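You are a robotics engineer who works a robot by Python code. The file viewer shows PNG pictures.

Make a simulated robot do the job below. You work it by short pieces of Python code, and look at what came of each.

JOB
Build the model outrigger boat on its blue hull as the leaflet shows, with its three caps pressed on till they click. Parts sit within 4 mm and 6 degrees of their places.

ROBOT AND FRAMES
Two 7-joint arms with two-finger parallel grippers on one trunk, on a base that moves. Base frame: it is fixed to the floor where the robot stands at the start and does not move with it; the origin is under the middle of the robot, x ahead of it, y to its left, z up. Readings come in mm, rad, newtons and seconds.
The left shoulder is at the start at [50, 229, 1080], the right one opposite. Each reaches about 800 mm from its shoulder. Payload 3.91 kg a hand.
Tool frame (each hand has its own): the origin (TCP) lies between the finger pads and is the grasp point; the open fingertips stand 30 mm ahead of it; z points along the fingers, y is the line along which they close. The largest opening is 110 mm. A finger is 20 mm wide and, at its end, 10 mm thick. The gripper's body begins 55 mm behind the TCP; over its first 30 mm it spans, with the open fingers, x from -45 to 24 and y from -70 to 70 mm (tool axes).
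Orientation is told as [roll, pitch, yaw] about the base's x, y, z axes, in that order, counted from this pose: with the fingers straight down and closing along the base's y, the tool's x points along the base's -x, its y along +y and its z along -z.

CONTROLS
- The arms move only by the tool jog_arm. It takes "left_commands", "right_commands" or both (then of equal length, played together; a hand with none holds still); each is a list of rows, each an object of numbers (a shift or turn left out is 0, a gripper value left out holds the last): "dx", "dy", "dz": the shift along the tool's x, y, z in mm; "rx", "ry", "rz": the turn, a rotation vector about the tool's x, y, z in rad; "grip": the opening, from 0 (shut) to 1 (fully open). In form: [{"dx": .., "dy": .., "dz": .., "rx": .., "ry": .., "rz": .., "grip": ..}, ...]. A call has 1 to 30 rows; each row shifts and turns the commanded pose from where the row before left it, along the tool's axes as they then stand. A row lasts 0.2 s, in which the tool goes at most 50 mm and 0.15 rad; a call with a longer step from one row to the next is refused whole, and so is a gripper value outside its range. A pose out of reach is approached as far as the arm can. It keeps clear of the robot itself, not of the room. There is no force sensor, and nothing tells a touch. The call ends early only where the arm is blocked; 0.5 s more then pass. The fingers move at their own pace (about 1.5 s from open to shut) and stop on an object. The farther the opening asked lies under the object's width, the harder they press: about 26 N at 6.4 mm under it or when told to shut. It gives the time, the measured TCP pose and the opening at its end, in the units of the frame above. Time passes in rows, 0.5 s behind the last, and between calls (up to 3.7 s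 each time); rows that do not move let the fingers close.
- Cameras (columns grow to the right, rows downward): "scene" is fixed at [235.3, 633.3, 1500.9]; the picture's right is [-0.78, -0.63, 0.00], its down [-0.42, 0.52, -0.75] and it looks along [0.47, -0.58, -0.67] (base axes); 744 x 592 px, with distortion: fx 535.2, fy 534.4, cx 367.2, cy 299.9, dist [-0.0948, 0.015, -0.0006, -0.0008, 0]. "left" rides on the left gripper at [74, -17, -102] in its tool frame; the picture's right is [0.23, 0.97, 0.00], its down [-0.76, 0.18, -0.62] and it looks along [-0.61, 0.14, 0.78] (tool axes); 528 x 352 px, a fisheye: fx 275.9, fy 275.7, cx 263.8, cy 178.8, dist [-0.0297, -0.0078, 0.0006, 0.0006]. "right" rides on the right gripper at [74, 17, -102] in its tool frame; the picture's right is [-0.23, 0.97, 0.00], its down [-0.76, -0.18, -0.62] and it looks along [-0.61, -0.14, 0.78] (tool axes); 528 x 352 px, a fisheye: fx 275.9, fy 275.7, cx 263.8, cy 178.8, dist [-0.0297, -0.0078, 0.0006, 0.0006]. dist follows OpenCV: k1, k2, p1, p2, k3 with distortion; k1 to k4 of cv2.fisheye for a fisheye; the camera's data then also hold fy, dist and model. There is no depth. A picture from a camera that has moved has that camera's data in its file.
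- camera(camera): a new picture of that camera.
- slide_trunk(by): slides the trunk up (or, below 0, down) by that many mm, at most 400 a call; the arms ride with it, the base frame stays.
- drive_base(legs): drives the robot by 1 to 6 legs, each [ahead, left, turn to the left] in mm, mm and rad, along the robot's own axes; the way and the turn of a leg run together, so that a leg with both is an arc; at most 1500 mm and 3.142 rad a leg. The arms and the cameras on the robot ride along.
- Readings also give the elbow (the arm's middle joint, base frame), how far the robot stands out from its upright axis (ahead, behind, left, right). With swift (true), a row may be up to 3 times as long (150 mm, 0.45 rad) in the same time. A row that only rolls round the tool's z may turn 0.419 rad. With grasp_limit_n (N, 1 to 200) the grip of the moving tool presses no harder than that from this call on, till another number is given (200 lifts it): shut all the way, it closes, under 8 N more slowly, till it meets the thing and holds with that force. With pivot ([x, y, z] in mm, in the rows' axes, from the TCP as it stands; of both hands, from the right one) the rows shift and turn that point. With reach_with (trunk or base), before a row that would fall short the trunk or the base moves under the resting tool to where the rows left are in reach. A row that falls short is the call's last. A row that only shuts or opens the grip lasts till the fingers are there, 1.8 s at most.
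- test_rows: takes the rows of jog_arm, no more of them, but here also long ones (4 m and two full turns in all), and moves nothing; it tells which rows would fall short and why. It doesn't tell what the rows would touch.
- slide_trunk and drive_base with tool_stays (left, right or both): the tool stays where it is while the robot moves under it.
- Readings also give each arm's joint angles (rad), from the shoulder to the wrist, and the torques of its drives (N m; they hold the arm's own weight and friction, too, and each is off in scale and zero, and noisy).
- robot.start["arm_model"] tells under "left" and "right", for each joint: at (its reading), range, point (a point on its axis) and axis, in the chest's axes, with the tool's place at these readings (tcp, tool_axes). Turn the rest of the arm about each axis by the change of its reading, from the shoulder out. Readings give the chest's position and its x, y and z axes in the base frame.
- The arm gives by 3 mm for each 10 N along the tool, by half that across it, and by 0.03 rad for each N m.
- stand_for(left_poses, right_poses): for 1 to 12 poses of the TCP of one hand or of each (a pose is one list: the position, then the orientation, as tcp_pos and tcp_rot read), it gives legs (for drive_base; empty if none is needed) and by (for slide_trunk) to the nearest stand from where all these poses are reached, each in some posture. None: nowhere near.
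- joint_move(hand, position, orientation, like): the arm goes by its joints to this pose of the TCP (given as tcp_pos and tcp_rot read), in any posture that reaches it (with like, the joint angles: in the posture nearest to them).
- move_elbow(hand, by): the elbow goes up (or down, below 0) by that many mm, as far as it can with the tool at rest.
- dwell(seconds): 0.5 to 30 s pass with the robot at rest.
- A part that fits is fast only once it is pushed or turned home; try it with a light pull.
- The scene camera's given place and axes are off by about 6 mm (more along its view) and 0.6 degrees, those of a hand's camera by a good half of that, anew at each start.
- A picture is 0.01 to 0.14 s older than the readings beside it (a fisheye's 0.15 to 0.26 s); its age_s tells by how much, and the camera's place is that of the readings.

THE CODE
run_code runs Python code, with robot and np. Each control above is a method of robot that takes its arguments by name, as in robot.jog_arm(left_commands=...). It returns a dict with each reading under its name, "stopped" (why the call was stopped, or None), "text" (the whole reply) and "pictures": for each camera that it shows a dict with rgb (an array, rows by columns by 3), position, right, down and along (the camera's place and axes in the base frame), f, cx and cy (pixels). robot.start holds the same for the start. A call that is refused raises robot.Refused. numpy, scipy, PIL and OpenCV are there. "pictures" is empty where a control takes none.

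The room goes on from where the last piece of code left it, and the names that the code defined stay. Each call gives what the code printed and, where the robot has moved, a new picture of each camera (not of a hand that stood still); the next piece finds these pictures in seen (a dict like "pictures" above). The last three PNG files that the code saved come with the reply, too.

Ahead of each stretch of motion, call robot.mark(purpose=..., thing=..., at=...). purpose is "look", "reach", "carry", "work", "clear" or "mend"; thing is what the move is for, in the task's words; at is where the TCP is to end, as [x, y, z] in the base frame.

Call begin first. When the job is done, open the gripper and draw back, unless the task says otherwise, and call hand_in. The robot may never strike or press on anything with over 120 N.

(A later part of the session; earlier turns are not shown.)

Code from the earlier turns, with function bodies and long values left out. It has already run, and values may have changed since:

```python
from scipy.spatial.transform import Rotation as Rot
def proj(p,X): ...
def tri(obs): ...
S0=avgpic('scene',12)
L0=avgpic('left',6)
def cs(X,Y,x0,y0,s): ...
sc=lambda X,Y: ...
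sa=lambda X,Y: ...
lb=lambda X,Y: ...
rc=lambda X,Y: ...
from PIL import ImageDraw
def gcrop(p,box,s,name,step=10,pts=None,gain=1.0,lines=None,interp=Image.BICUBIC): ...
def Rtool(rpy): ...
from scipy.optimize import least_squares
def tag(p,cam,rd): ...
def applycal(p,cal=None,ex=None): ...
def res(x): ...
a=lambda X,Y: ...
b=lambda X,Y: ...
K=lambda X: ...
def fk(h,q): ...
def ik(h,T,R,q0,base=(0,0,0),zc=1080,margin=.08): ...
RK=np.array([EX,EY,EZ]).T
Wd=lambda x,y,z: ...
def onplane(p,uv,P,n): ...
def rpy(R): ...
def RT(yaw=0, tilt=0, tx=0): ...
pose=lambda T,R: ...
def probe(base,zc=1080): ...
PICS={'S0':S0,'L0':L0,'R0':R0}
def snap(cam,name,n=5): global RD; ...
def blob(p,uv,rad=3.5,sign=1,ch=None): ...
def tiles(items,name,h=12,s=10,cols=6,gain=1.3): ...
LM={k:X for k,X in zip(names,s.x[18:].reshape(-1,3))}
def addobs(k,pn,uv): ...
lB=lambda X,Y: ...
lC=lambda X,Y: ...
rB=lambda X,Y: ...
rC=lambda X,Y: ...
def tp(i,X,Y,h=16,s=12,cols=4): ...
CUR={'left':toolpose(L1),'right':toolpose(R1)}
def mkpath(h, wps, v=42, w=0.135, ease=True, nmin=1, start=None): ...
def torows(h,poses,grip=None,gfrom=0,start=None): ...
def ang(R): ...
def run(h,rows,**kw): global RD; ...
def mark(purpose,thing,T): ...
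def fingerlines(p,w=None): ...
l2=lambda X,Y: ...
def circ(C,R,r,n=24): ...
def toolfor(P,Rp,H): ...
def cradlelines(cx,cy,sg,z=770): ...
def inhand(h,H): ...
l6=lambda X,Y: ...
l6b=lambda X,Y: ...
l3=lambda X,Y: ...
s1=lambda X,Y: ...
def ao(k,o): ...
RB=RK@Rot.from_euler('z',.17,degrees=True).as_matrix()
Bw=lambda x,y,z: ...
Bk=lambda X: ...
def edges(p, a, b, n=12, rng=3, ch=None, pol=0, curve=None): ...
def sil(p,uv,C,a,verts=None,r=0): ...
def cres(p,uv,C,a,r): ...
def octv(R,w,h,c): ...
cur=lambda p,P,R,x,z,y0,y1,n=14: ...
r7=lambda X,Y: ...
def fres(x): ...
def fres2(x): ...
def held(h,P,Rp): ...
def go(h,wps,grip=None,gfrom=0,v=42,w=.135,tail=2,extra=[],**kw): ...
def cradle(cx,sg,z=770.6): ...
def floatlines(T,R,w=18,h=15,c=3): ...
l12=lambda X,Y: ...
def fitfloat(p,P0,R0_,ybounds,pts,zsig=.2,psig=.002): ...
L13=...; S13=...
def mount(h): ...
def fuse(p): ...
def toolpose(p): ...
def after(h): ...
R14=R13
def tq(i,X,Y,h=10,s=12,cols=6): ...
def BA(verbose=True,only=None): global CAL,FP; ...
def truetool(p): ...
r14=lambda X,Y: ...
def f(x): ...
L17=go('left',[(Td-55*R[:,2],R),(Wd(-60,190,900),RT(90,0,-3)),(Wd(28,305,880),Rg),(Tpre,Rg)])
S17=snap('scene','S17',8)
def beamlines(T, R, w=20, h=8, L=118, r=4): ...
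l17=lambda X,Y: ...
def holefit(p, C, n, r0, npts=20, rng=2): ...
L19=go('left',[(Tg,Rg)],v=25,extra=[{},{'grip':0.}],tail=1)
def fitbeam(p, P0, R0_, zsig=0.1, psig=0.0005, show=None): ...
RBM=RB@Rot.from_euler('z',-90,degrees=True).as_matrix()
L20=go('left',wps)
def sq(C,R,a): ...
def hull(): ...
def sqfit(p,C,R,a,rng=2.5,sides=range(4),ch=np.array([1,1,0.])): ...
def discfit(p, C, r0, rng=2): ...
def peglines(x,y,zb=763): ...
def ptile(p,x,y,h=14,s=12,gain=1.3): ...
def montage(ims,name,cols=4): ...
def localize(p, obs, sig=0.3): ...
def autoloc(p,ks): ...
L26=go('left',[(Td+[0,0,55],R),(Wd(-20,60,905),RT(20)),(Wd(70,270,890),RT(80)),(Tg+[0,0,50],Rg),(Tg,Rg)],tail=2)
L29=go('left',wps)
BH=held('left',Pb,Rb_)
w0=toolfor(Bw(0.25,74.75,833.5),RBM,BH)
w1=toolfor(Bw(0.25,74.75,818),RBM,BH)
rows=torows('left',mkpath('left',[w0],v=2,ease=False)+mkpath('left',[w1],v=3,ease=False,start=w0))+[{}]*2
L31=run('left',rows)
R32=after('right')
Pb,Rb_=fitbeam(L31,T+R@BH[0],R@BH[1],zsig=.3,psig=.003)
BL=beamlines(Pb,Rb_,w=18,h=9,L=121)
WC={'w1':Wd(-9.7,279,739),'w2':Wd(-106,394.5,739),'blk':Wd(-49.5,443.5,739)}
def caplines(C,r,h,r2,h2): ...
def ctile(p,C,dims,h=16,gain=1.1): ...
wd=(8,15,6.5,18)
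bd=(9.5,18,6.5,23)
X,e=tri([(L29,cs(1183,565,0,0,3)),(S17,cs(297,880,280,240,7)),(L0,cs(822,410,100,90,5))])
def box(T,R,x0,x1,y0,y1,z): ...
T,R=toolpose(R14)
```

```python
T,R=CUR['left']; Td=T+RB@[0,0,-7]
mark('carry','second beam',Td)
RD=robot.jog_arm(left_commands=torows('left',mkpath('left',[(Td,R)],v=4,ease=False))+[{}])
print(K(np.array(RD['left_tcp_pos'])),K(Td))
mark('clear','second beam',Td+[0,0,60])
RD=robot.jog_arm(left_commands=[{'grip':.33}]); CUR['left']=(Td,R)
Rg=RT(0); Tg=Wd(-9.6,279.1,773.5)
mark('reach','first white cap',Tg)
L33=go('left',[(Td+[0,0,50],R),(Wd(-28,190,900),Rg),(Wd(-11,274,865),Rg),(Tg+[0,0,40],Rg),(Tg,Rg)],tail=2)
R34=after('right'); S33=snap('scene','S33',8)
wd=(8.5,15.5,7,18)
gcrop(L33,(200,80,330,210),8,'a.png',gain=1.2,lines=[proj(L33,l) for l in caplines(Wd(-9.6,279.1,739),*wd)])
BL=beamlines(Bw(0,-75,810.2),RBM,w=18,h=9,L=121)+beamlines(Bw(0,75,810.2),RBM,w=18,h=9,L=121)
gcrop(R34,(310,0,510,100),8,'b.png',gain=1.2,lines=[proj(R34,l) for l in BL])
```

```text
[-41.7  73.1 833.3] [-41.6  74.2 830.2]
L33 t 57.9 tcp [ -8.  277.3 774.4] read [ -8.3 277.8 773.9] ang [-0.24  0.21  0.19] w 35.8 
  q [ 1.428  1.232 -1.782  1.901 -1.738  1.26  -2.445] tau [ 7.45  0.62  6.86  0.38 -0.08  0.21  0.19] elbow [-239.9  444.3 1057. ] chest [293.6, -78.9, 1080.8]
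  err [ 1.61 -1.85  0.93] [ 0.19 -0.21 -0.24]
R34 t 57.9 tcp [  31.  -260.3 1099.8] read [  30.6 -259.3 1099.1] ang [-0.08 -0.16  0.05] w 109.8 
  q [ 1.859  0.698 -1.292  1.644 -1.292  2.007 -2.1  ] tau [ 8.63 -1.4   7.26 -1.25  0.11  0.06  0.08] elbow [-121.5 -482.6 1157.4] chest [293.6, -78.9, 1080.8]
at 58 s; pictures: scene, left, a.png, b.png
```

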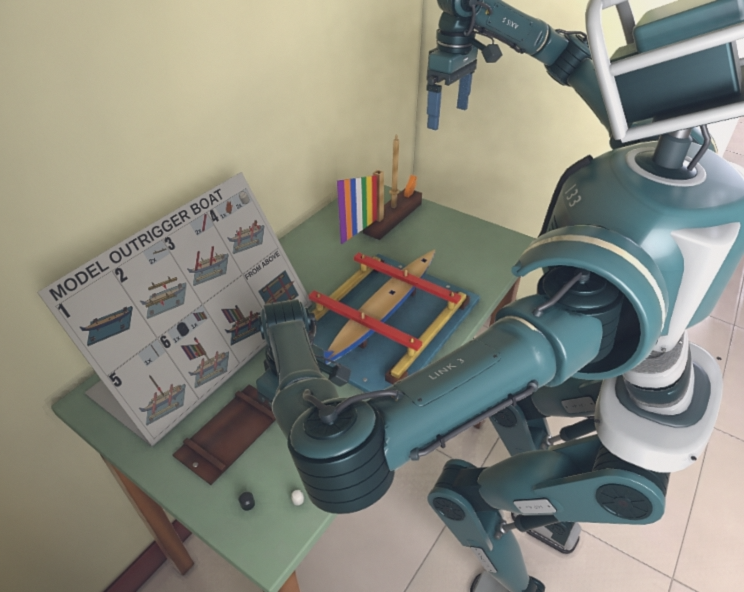

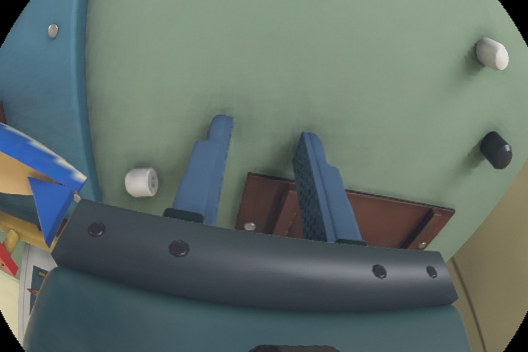

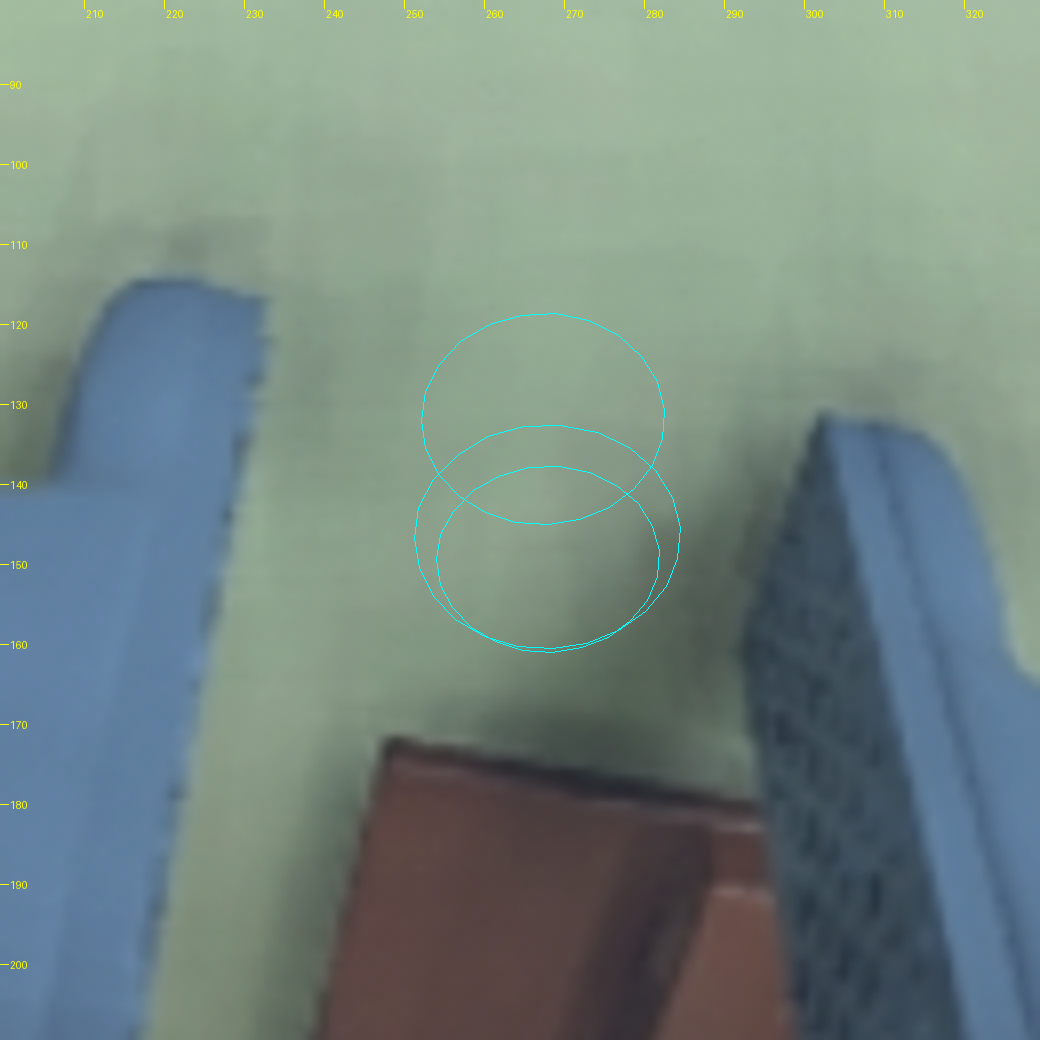

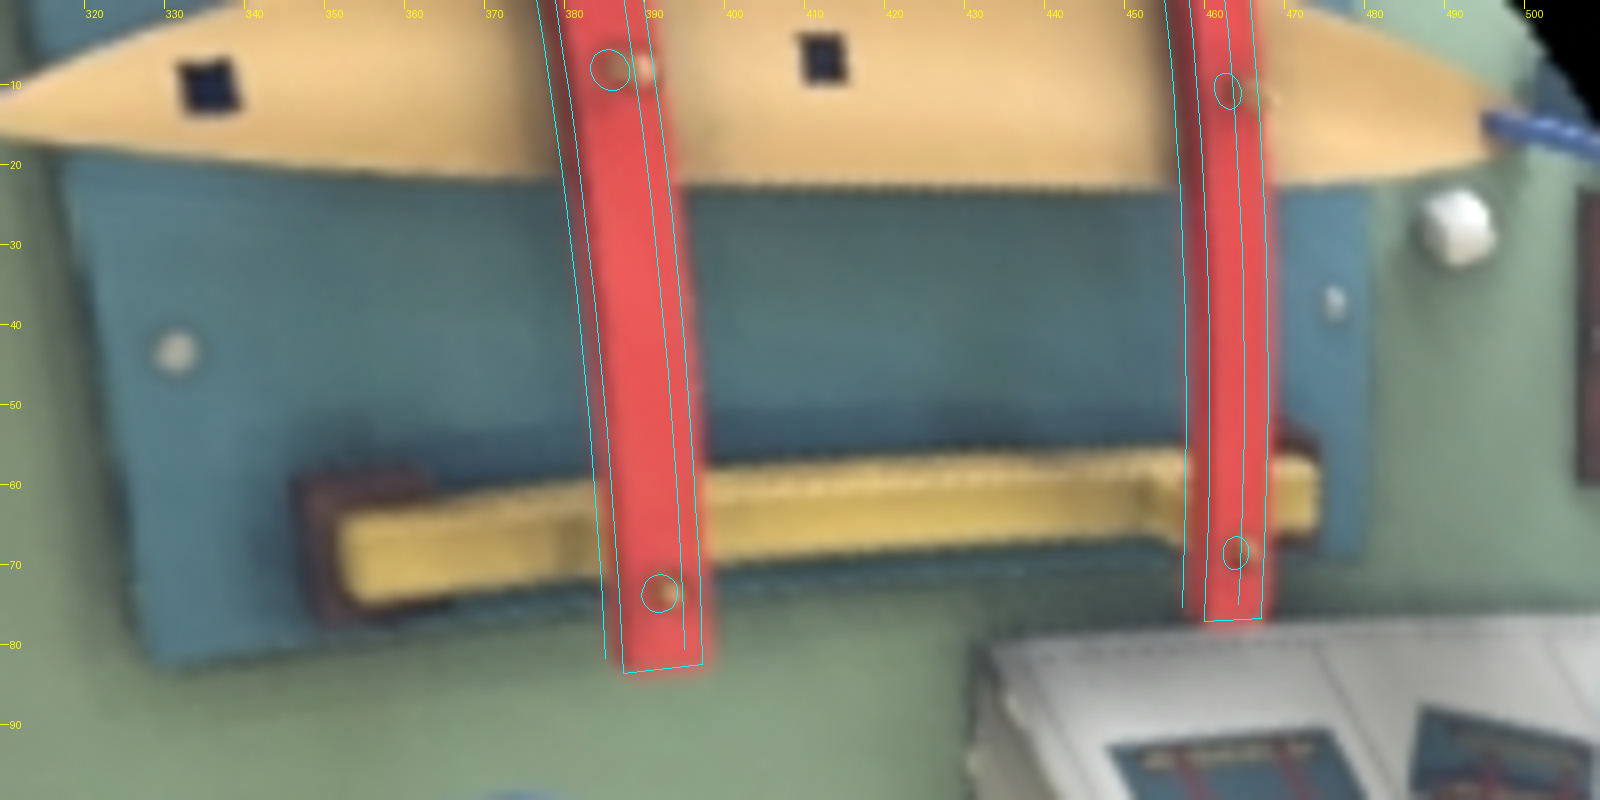

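```python
pp=mkpath('left',[(Td+[0,0,50],R),(Wd(-28,190,900),Rg),(Wd(-11,274,865),Rg),(Tg+[0,0,40],Rg),(Tg,Rg)],start=(Td,R))
for T_,R_ in pp: print(K(T_),ang(R_).round(1))
print(RD['text'])
X,e=tri([(L33,np.array([141,182.])),(R34,np.array([492,28.]))]); print(K(X),e)
gcrop(L33,(110,155,170,210),16,'a.png',gain=1.3,step=5)
gcrop(R34,(475,12,510,45),25,'b.png',gain=1.1,step=5)
gcrop(L33,(0,0,528,352),3,'c.png',gain=1.3,step=20,pts=[proj(L33,WC['w2']+[0,0,9]),proj(L33,WC['blk']+[0,0,11]),proj(L33,LM['scrA'])])
```

```text
[-41.6  74.2 854.1] [ 0.2 -0.2 -0.5]
[-40.5  84.7 887.9] [ 0.1 -0.1 -0.4]
[-36.3 123.6 895.5] [ 0.1 -0.1 -0.2]
[-31.7 162.9 899.1] [ 0.  -0.  -0.1]
[-26.  202.3 899.1] [-0. -0. -0.]
[-18.5 240.1 889.4] [-0. -0. -0.]
[-11.4 272.5 868.4] [-0. -0. -0.]
[ -9.7 278.6 829.3] [-0. -0. -0.]
[ -9.6 279.1 789.4] [-0. -0. -0.]
[ -9.6 279.1 773.5] [-0. -0. -0.]
t: 57.9
left_tcp_pos: [667.2, 298.4, 773.9]
left_tcp_rot: [0.003, -0.004, 0.074]
left_gripper_width: 35.8
left_joint angles: [1.428, 1.232, -1.782, 1.901, -1.738, 1.26, -2.445]
left_joint torques: [7.45, 0.62, 6.86, 0.38, -0.08, 0.21, 0.19]
left_elbow: [423.3, 446.2, 1057.0]
right_tcp_pos: [748.2, -234.0, 1099.1]
right_tcp_rot: [0.002, 0.003, 0.077]
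right_gripper_width: 109.8
right_joint angles: [1.859, 0.698, -1.292, 1.644, -1.292, 2.007, -2.1]
right_joint torques: [8.63, -1.4, 7.26, -1.25, 0.11, 0.06, 0.08]
right_elbow: [614.0, -468.5, 1157.4]
left joints allow a turn about the tool's z of: [0.524, -5.411]
trunk travel left (down, up): [-298.0, 205.0]
robot x, y, heading: [293.9, -77.4, 0.075]
stands out: [488.0, 295.0, 580.0, 483.0]
chest position: [293.6, -78.9, 1080.8]
chest axes: [[0.997, 0.0776, 0.0], [-0.0776, 0.997, 0.0], [0.0, 0.0, 1.0]]
[ 33.9 208.8 751.2] [array([0.3, 1.1]), array([-0.2, -0.3])]
at 58 s; pictures: a.png, b.png, c.png
```

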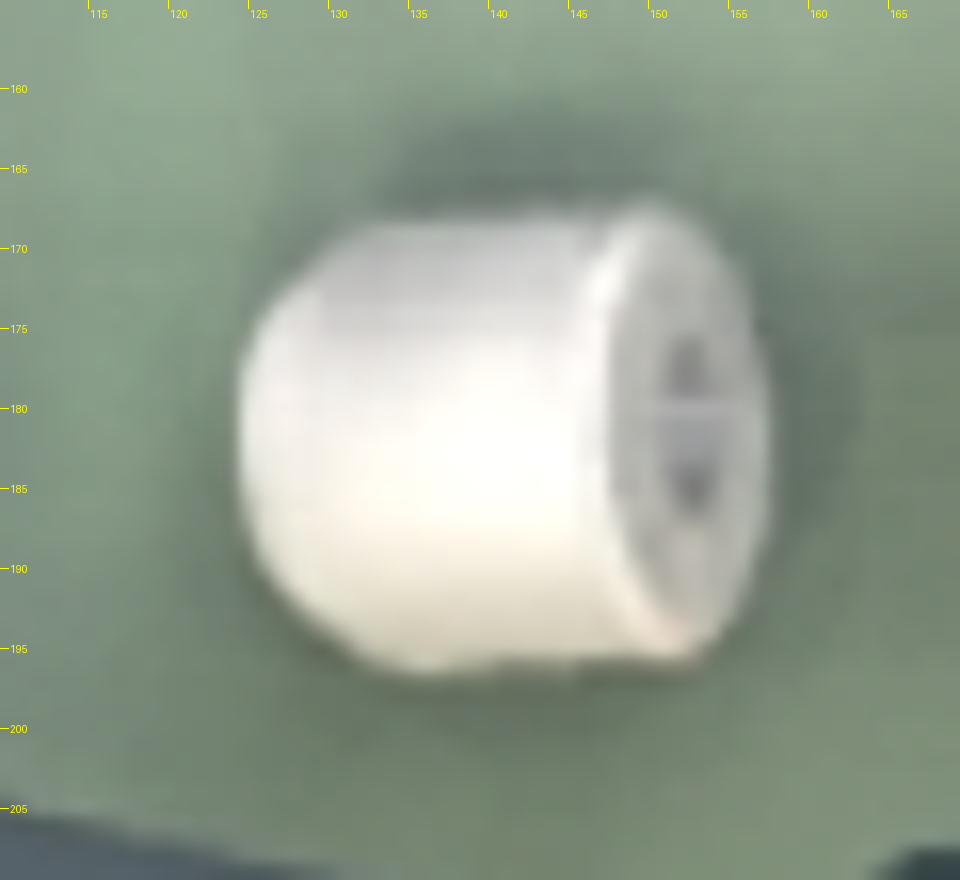

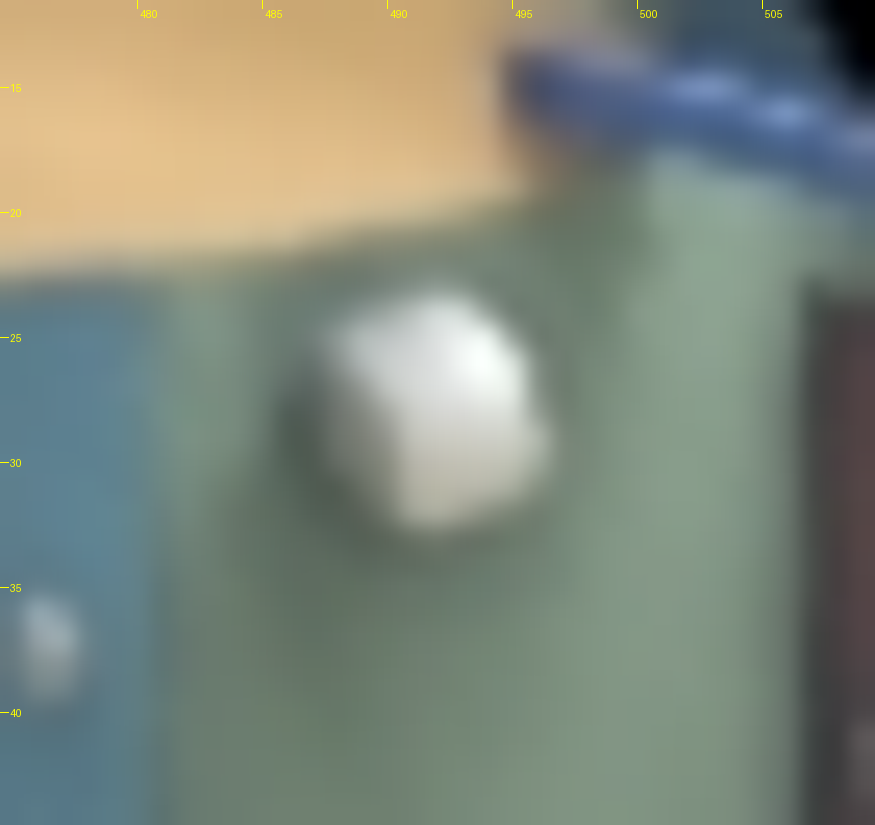

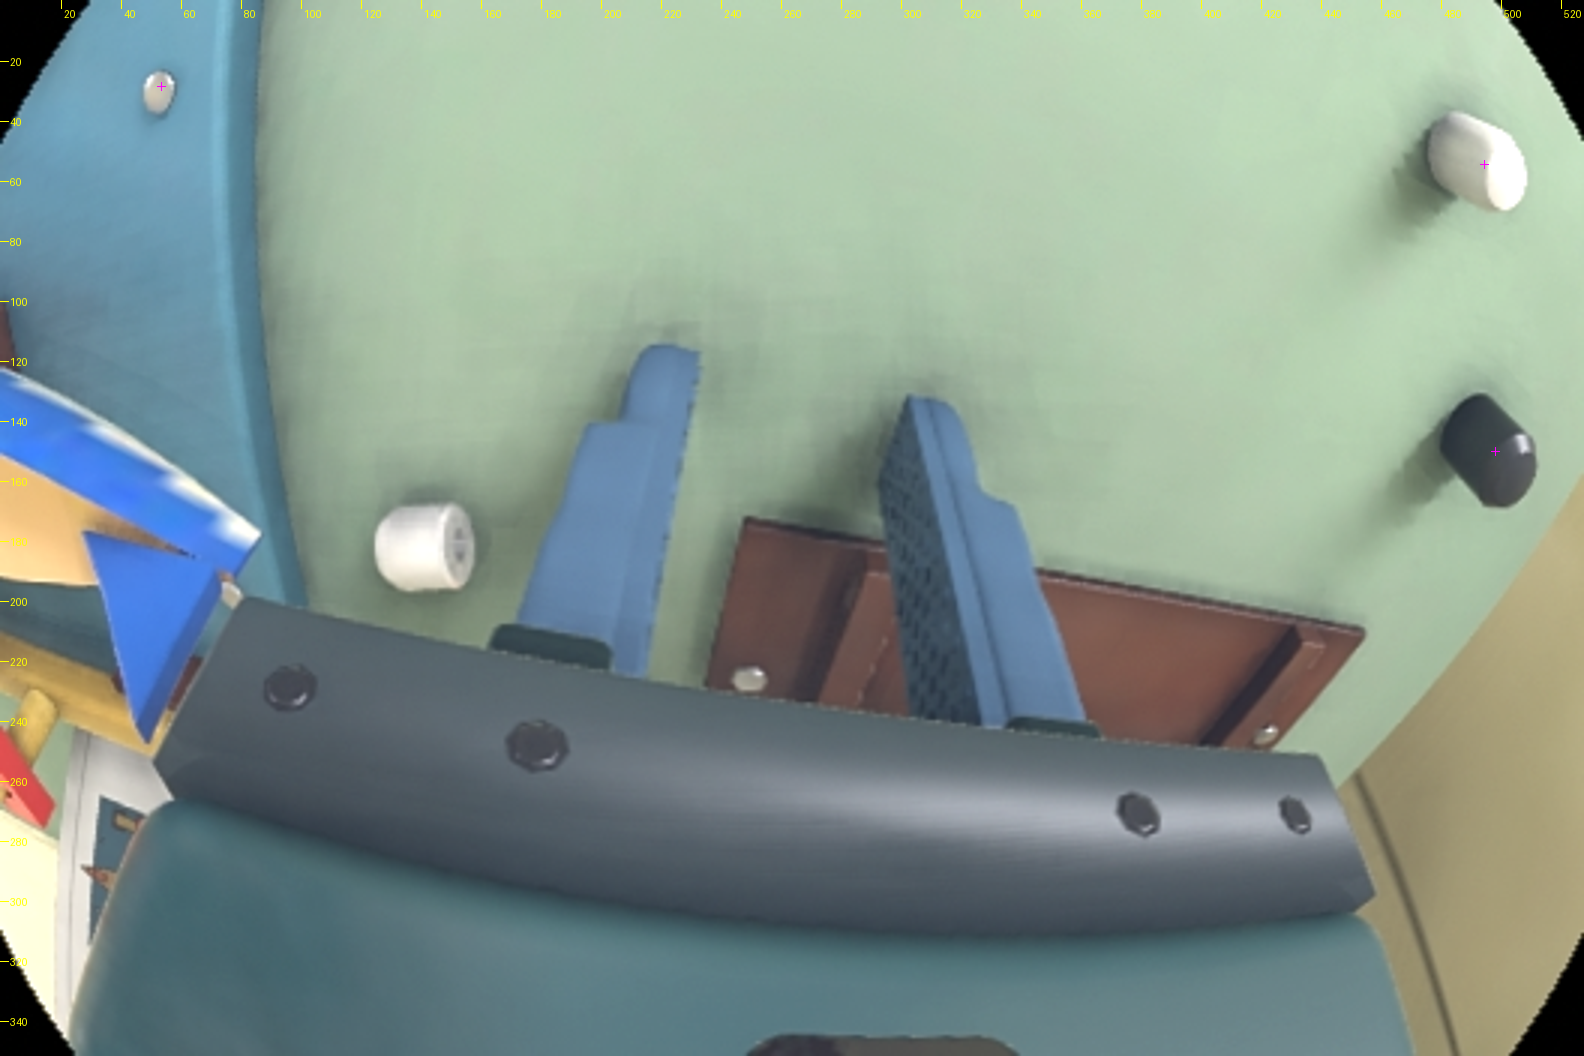

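```python
Rg=RT(25); Tg=Wd(-106,394.7,773.5)
mark('reach','second white cap',Tg)
T,R=CUR['left']
L35=go('left',[(T+[0,0,35],R),(Wd(-60,340,835),RT(14)),(Tg+[0,0,42],Rg)],v=30,tail=3)
R36=after('right'); S35=snap('scene','S35',8)
gcrop(L35,(200,50,330,210),6,'a.png',gain=1.2,lines=[proj(L35,l) for l in caplines(Wd(-106,394.7,739),*wd)])
gcrop(S35,(290,300,400,400),10,'b.png',gain=1.2,step=5)
gcrop(R36,(475,12,510,45),20,'c.png',gain=1.1,step=5)
```

```text
L35 t 60.2 tcp [-105.7  396.4  816.4] read [-105.5  396.7  816.1] ang [24.95  0.01 -0.19] w 35.8 
  q [ 1.459  1.737 -1.712  2.04  -1.667  1.339 -2.393] tau [ 3.1   0.63  7.02  0.68 -0.06  0.23  0.15] elbow [-389.2  469.9 1073.7] chest [294.5, -79.4, 1076.4]
  err [0.35 1.75 0.94] [-0.19 -0.01 -0.05]
R36 t 60.2 tcp [  31.  -260.3 1099.7] read [  30.6 -259.3 1099.1] ang [-0.08 -0.17  0.05] w 109.8 
  q [ 1.868  0.693 -1.288  1.634 -1.286  2.018 -2.101] tau [ 8.39 -0.85  7.33 -1.28  0.11  0.06  0.08] elbow [-122.6 -481.2 1155.2] chest [294.5, -79.4, 1076.4]
at 60 s; pictures: scene, left, a.png, b.png, c.png
```

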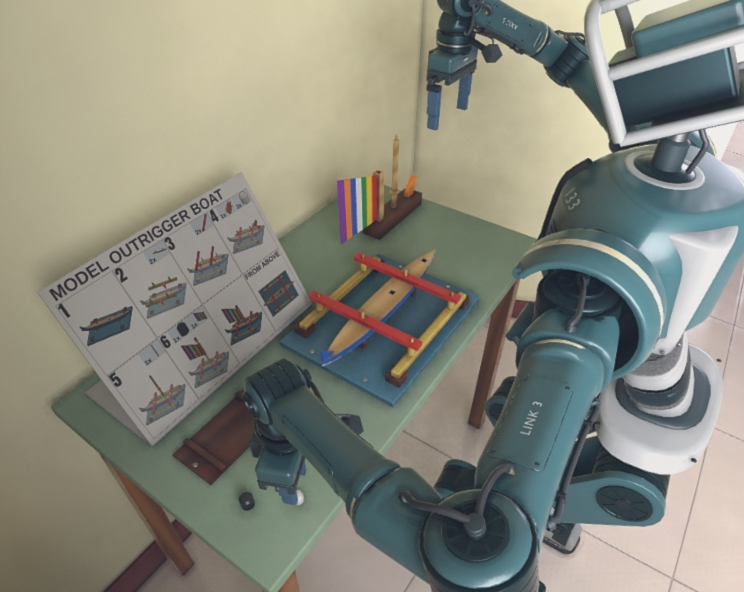

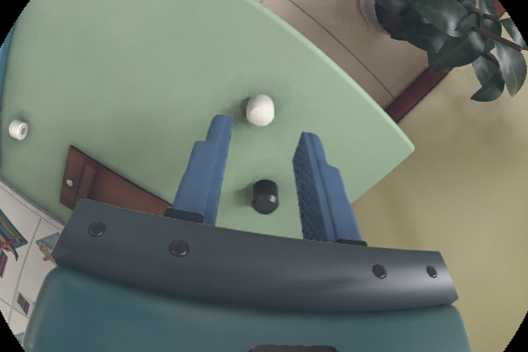

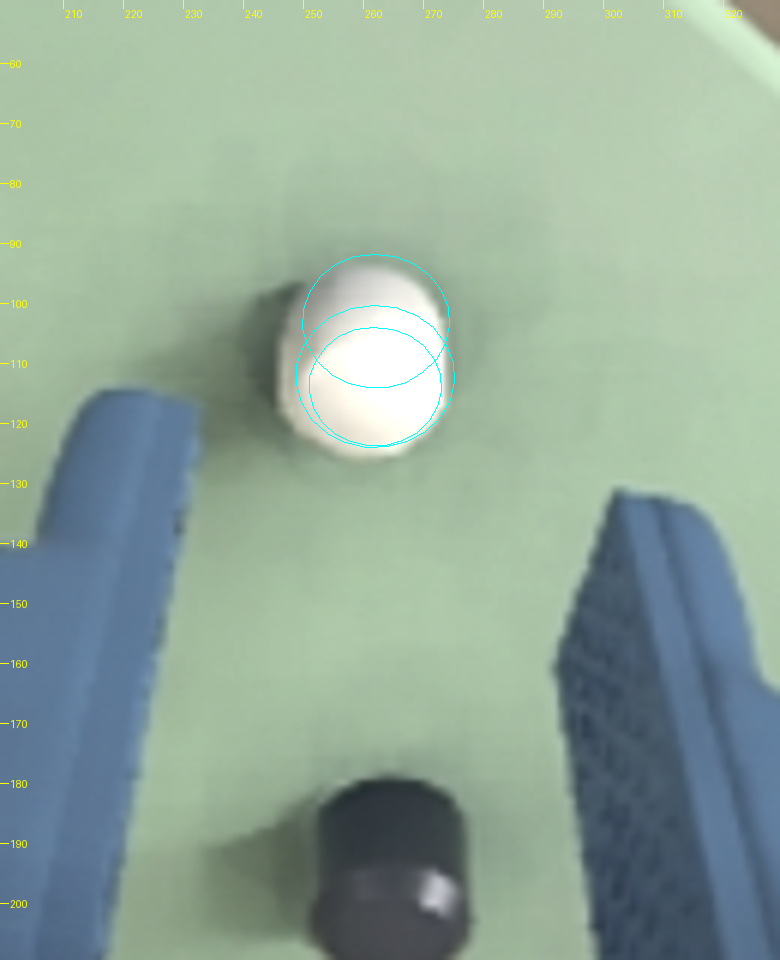

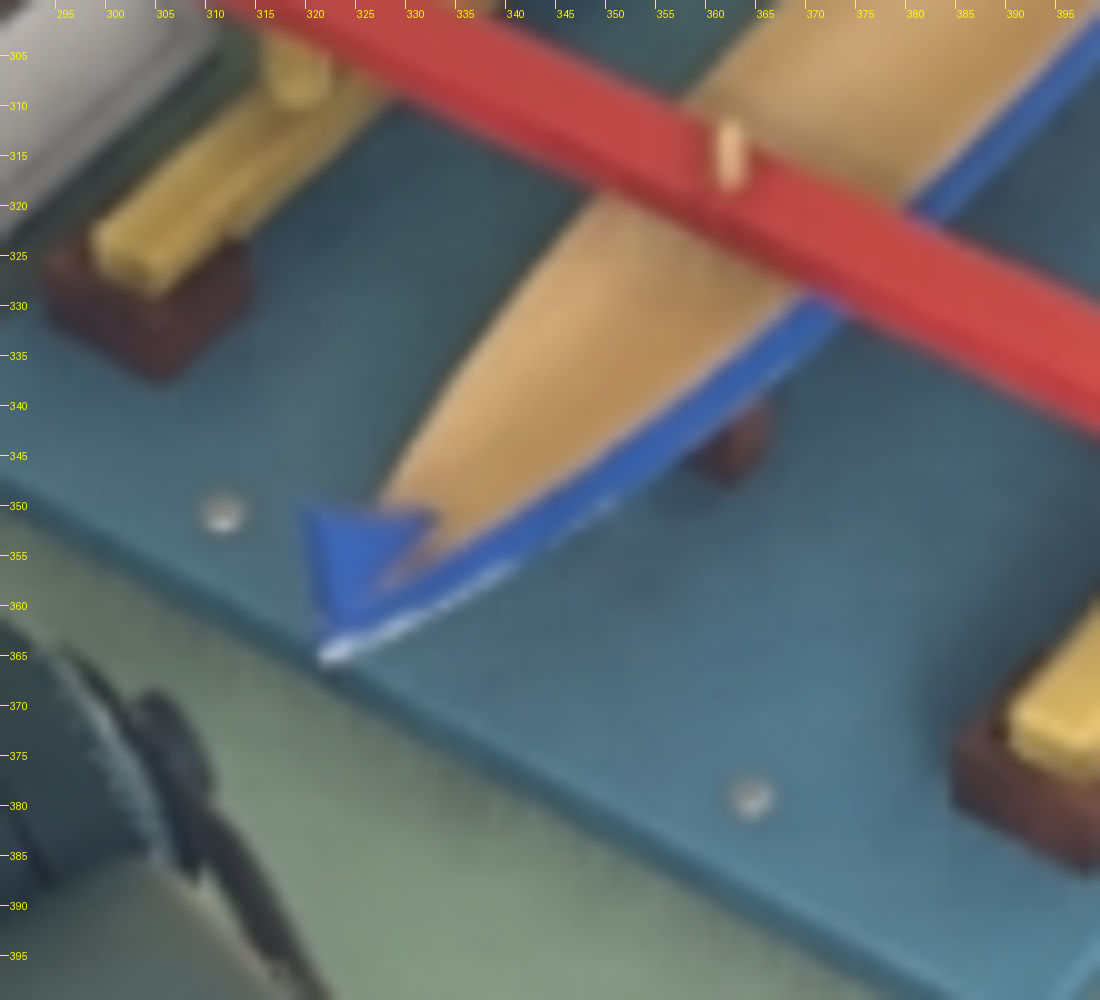

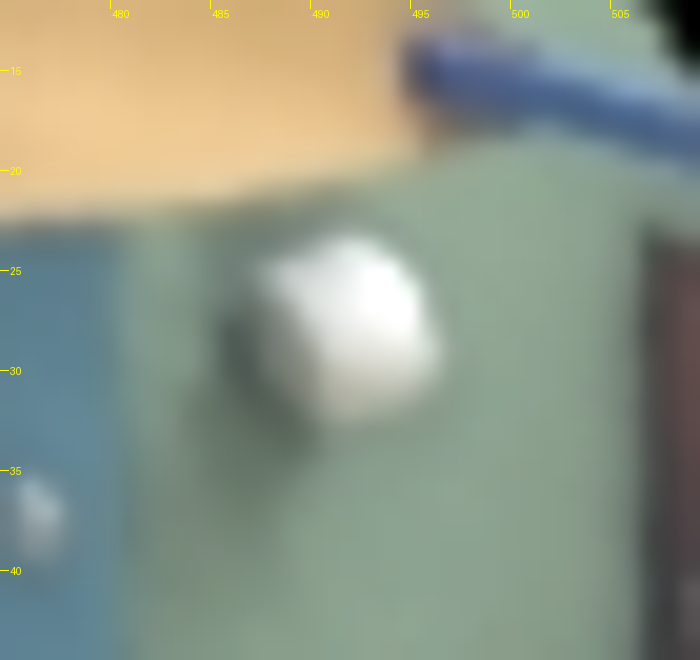

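```python
from scipy.spatial import ConvexHull
def revv(prof,n=36):
    t=np.linspace(0,2*np.pi,n,endpoint=False); return np.concatenate([np.c_[r*np.cos(t),r*np.sin(t),np.full(n,z)] for r,z in prof])
WPROF=[(7.7,0),(8.5,.8),(8.5,15),(7,18)]; BPROF=[(9.2,0),(10,.8),(10,19),(7,23)]
def outline(p,X,n=48):
    uv=proj(p,X); h=uv[ConvexHull(uv).vertices]; h=np.r_[h,h[:1]]; c=np.r_[0,np.cumsum(np.linalg.norm(np.diff(h,axis=0),axis=1))]; t=np.linspace(0,c[-1],n+1)
    return np.c_[np.interp(t,c,h[:,0]),np.interp(t,c,h[:,1])]
def fitconv(views,Vf,x0,sig,rngs=(3,1.5,1.2),ch=None,n=48,quiet=False):
    # views: list of (picture, keep(uv)->bool or None); Vf(x): world vertices of a convex body
    x=np.array(x0,float); x0=x.copy(); sig=np.array(sig,float)
    for rng in rngs:
        data=[]
        for p,keep in views:
            o=outline(p,Vf(x),n); oo=np.r_[o[-2:-1],o]; e=edges(p,0,0,curve=oo,rng=rng,ch=ch)[1:-1]; tg=oo[2:]-oo[:-2]; N=np.c_[tg[:,1],-tg[:,0]]; N/=np.linalg.norm(N,axis=1,keepdims=True)
            N*=np.sign(((o[:-1]-o.mean(0))*N).sum(1))[:,None]; k=np.ones(len(e),bool) if keep is None else np.array([keep(u) for u in o[:-1]]); data.append((p,e[k],N[k]))
        f=lambda x:np.r_[np.concatenate([((N@proj(p,Vf(x)).T).max(1)-(e*N).sum(1))/.4 for p,e,N in data]),(x-x0)/sig]
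        s=least_squares(f,x,loss='cauchy',x_scale=np.minimum(sig,1)); x=s.x
    if not quiet: print('fit',(x-x0).round(3),'mean res px',(np.abs(s.fun[:-len(x)]).mean()*.4).round(2))
    return x,data
def showfit(data,Vf,x,name,gain=1.2,extra=None):
    ims=[]
    for p,e,N in data:
        o=outline(p,Vf(x)); u,v=np.round(o.mean(0)).astype(int); h=int(np.ptp(o,axis=0).max()/2+8); ims.append(gcrop(p,(u-h,v-h,u+h,v+h),250/h,None,step=5,gain=gain,pts=e,lines=[o]+[proj(p,l) for l in (extra or [])]))
    montage(ims,name,cols=min(3,len(ims)))
VW=revv(WPROF); VB=revv(BPROF)
Vf=lambda x:Wd(x[0],x[1],739)+VW*[1+x[2],1+x[2],1+x[3]]
x,data=fitconv([(L35,None)],Vf,[-105,394,0,0],[3,3,.05,.05]); print(x); showfit(data,Vf,x,'a.png'); w2xy=x[:2]
def lying(x):
    R=RK@Rot.from_euler('z',x[2]).as_matrix()@Rot.from_euler('x',np.pi/2).as_matrix()   # cap's up axis points to kit -y
    return Wd(x[0],x[1],747.5+x[3])+(VW-[0,0,9])@R.T
x,data=fitconv([(L33,None),(L35,None),(R36,None)],lying,[35,207,.2,0],[5,5,.5,.5],rngs=(4,3,1.5,1.2)); print(x,np.degrees(x[2])); showfit(data,lying,x,'b.png'); LY=x
Tg=Wd(w2xy[0],w2xy[1],773.5)
L37=go('left',[(Tg,Rg)],v=14,extra=[{},{}],tail=0)
gcrop(L37,(200,80,330,210),7,'c.png',gain=1.2,lines=[proj(L37,l) for l in caplines(Wd(*w2xy,739),*wd)])
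```

```text
fit [ 1.413  0.749  0.074 -0.148] mean res px 0.2
[-103.5869  394.7487    0.0736   -0.1481]
fit [-0.159  1.361  0.068  1.962] mean res px 0.54
[ 34.8408 208.3612   0.2676   1.9615] 15.33515490764363
L37 t 61.7 tcp [-103.7  394.1  772.8] read [-103.8  393.8  772.5] ang [24.88  0.02 -0.17] w 35.8 
  q [ 1.382  1.679 -1.782  1.995 -1.719  1.199 -2.365] tau [ 3.5   2.71  6.79  1.1  -0.09  0.17  0.14] elbow [-371.6  469.8 1075.4] chest [294.5, -79.4, 1076.4]
  err [-0.14 -0.69 -0.69] [-0.17 -0.02 -0.12]
at 62 s; pictures: scene, left, a.png, b.png, c.png
```

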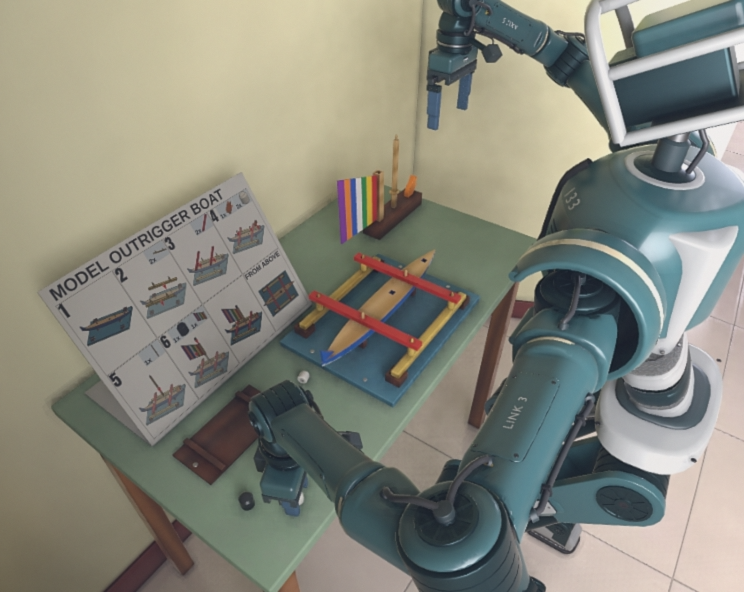

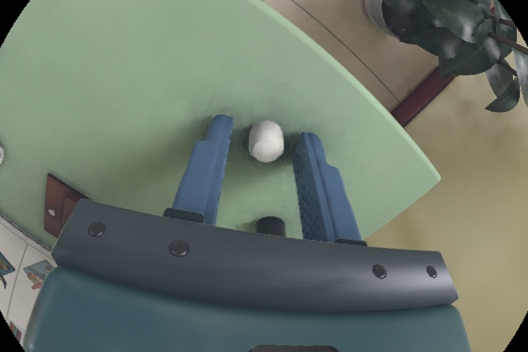

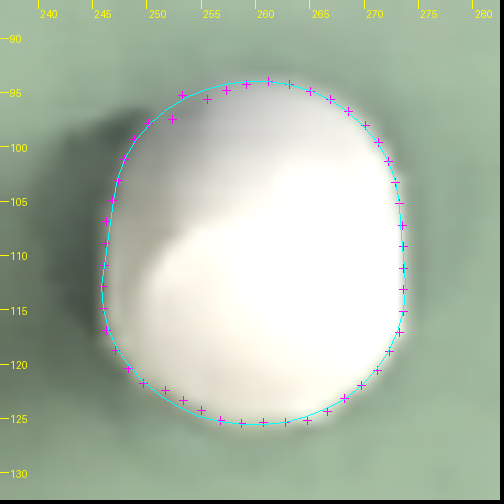

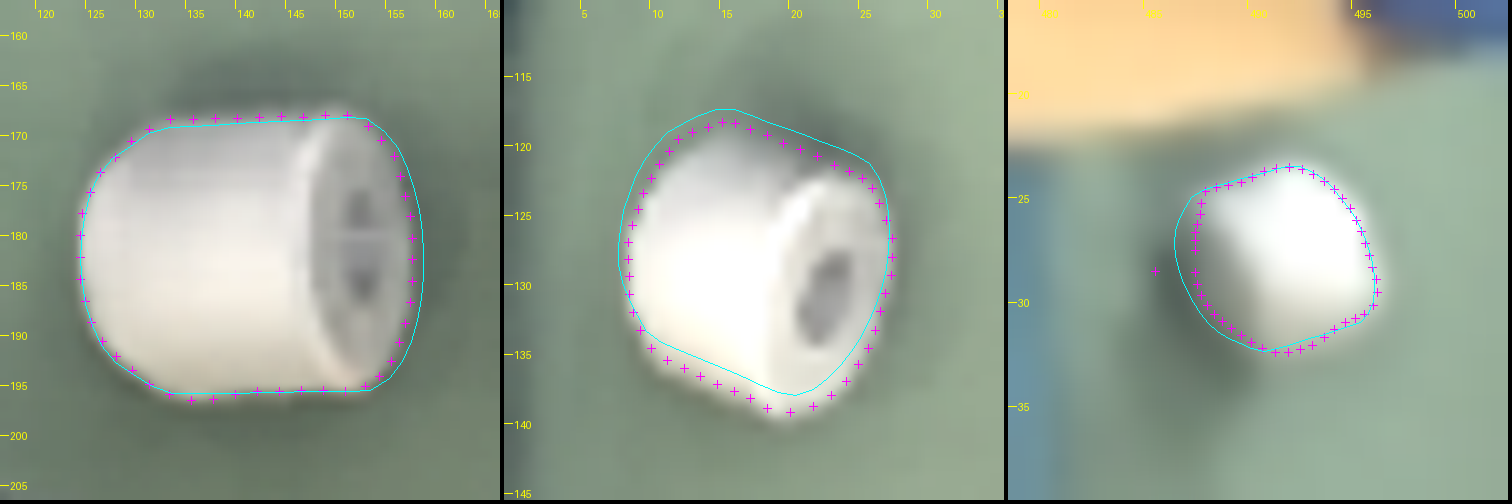

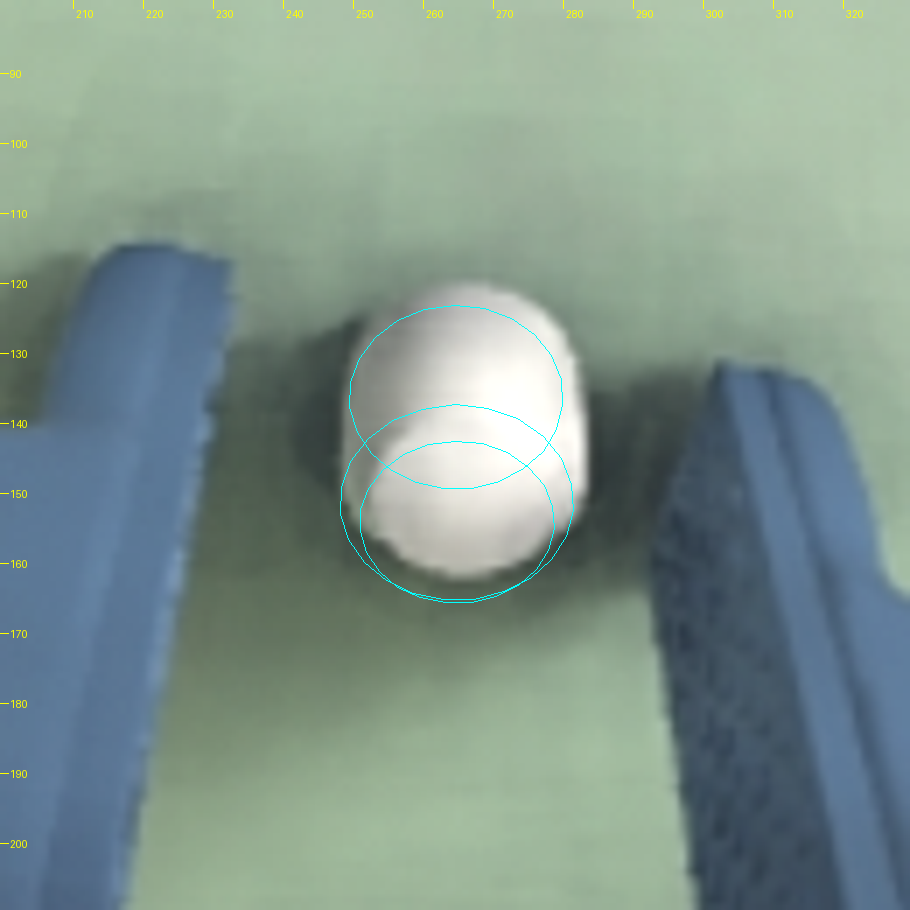

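```python
L38=run('left',[{'grip':0.},{}]); S38=snap('scene','S38',8)
def wprof(s): return [(s[0]-.8,0),(s[0],.8),(s[0],s[1]),(s[2],s[3])]
def lyR(a): return RK@Rot.from_euler('z',a).as_matrix()@Rot.from_euler('x',np.pi/2).as_matrix()
# shape from the lying cap (one offset per picture), then the standing one
for p in (L33,):
    Vf=lambda x:Wd(x[0],x[1],739+x[3])+(revv(wprof(x[3:7]))-[0,0,9])@lyR(x[2]).T
    x,data=fitconv([(p,None)],Vf,[35,208,.27,9,14,7,17.5],[5,5,.3,1,2,1.5,2],n=64); print(x); showfit(data,Vf,x,'a.png'); SH=x[3:7]
Vf=lambda x:Wd(x[0],x[1],739)+revv(wprof(x[2:6]))
x,data=fitconv([(L37,None)],Vf,np.r_[-105,394,SH],[3,3,.5,1,1,.5],n=64); print(x); showfit(data,Vf,x,'b.png')
gcrop(L38,(230,100,310,180),11,'c.png',gain=1.5,lines=[outline(L38,Vf(x))])
```

```text
L38 t 62.7 tcp [-103.6  394.4  773.2] read [-103.7  393.6  772.5] ang [24.84 -0.32  0.28] w 17.6 
  q [ 1.381  1.674 -1.78   1.995 -1.726  1.208 -2.358] tau [ 3.6   2.02  6.61  0.36 -0.04  0.22  0.14] elbow [-371.8  468.8 1074.1] chest [294.5, -79.4, 1076.4]
fit [ 1.473 -1.215  0.006 -0.237  0.252 -0.405  0.053] mean res px 0.12
[ 36.4733 206.7845   0.2762   8.7632  14.2519   6.5952  17.5532]
fit [-0.127  0.218  0.321 -1.14  -0.261 -0.035] mean res px 0.21
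[-105.1272  394.2182    9.084    13.1123    6.3344   17.5183]
at 63 s; pictures: scene, left, a.png, b.png, c.png
```

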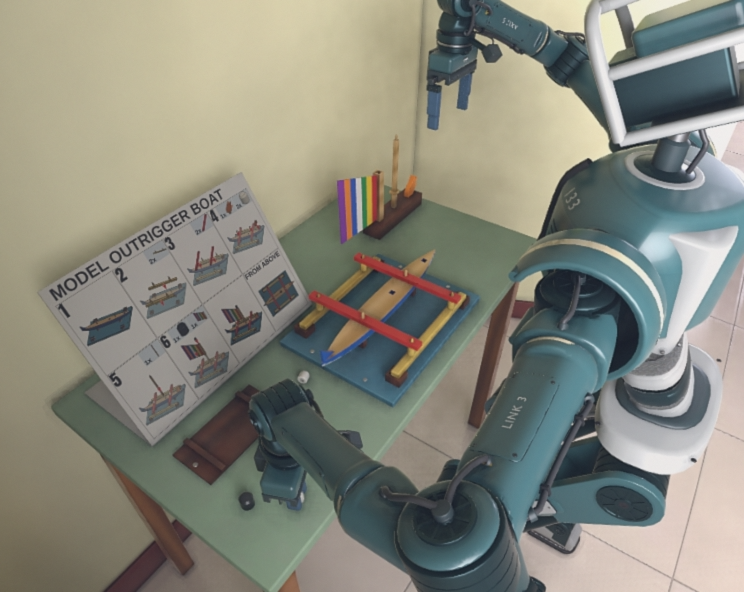

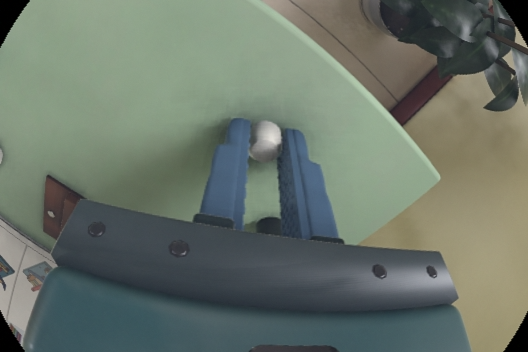

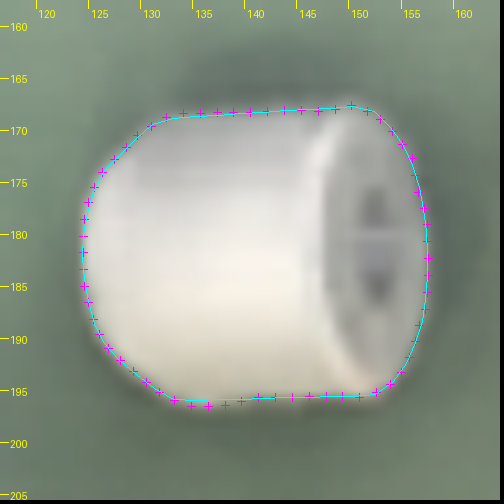

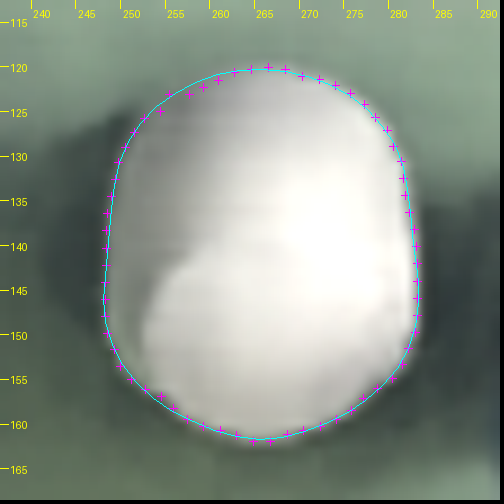

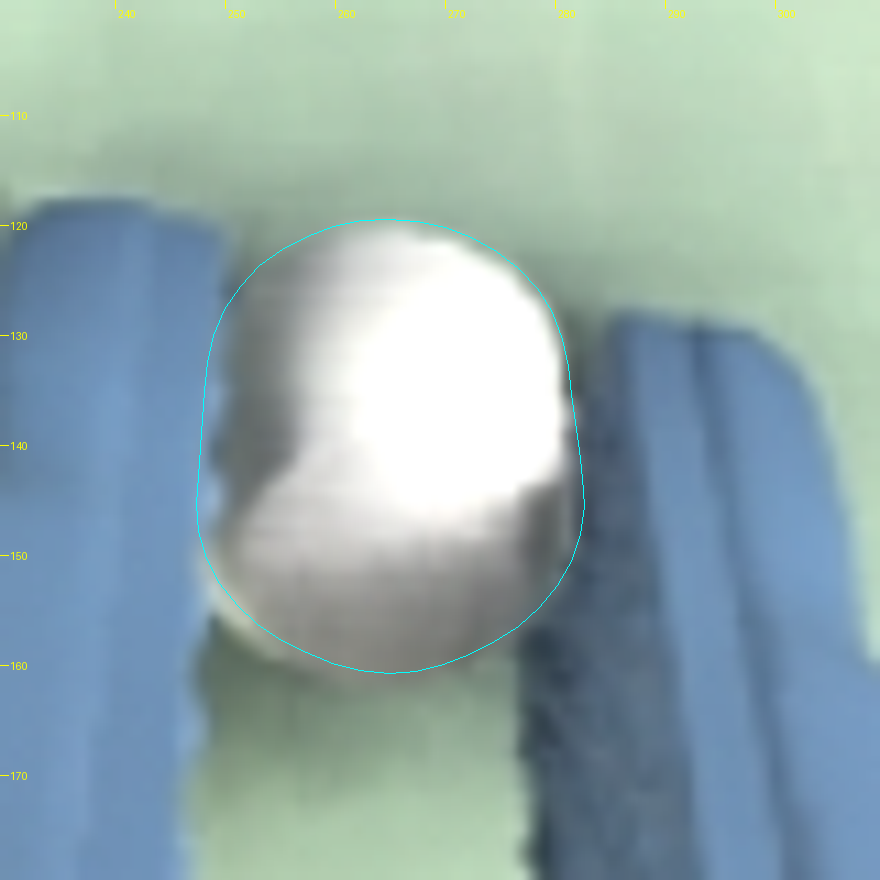

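```python
VW=revv(wprof([9,13.8,6.5,17.6]))
def caphand(p,H0,V,zsig=.3,tsig=.01,keep=lambda u:251<u[0]<278,show=None,gain=1.4):
    T,R=truetool(p)
    def pose(x): return T+R@(H0[0]+x[:3]),R@Rot.from_rotvec([0,x[3],0]).as_matrix()@H0[1]
    def Vf(x): P,Q=pose(x); return P+V@Q.T
    x,data=fitconv([(p,keep)],Vf,np.zeros(4),[2,1,zsig,tsig],n=80)
    if show: showfit(data,Vf,x,show,gain)
    P,Q=pose(x); return (R.T@(P-T),R.T@Q)
CH=caphand(L38,(np.array([1.3,0,33.8]),np.diag([-1.,1,-1])),VW); print(CH[0])
wh=toolfor(Bw(0,-75,830.5),RB,CH); T,R=CUR['left']
mark('carry','second white cap',wh[0]-[0,0,20])
L39=go('left',[(T+[0,0,70],R),(Wd(-70,250,905),RT(15)),(Wd(-15,20,910),RT(0)),(wh[0]+[0,0,22],wh[1]),wh],v=38,tail=3); R40=after('right')
gcrop(L39,(0,0,528,260),3,'a.png',gain=1.2,step=20,lines=[proj(L39,l) for l in hull()],pts=[proj(L39,LM[k]) for k in('scrA','scrB','scrC','scrD')])
CH=caphand(L39,CH,VW,show='b.png'); print(CH[0])
P,Q=inhand('left',CH)
gcrop(R40,(320,0,440,60),11,'c.png',gain=1.2,lines=[proj(R40,l) for l in hull()]+[outline(R40,P+VW@Q.T)])
```

```text
fit [-0.33   0.066  0.024  0.001] mean res px 0.35
[ 0.97    0.0661 33.8241]
L39 t 66.8 tcp [  2.3 -75.  865.7] read [  1.5 -75.  866.1] ang [ 0.47  0.59 -0.27] w 17.6 
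  q [ 1.525  0.265 -1.58   1.717 -1.625  1.552 -1.681] tau [10.91 -0.95  7.46  0.31 -0.04  0.16  0.12] elbow [ -55.7  222.  1062.3] chest [295.4, -79.3, 1074.2]
  err [1.64 0.58 1.36] [-0.27 -0.53  0.3 ]
R40 t 66.8 tcp [  31.  -260.3 1099.8] read [  30.6 -259.3 1099.1] ang [-0.08 -0.17  0.05] w 109.8 
  q [ 1.88   0.693 -1.3    1.63  -1.279  2.012 -2.105] tau [ 8.47 -0.65  7.21 -1.14  0.09  0.09  0.1 ] elbow [-122.8 -483.2 1156.3] chest [295.4, -79.3, 1074.2]
fit [ 0.125  0.04  -0.021  0.   ] mean res px 0.21
[ 1.0953  0.1057 33.8032]
at 67 s; pictures: scene, left, a.png, b.png, c.png
```

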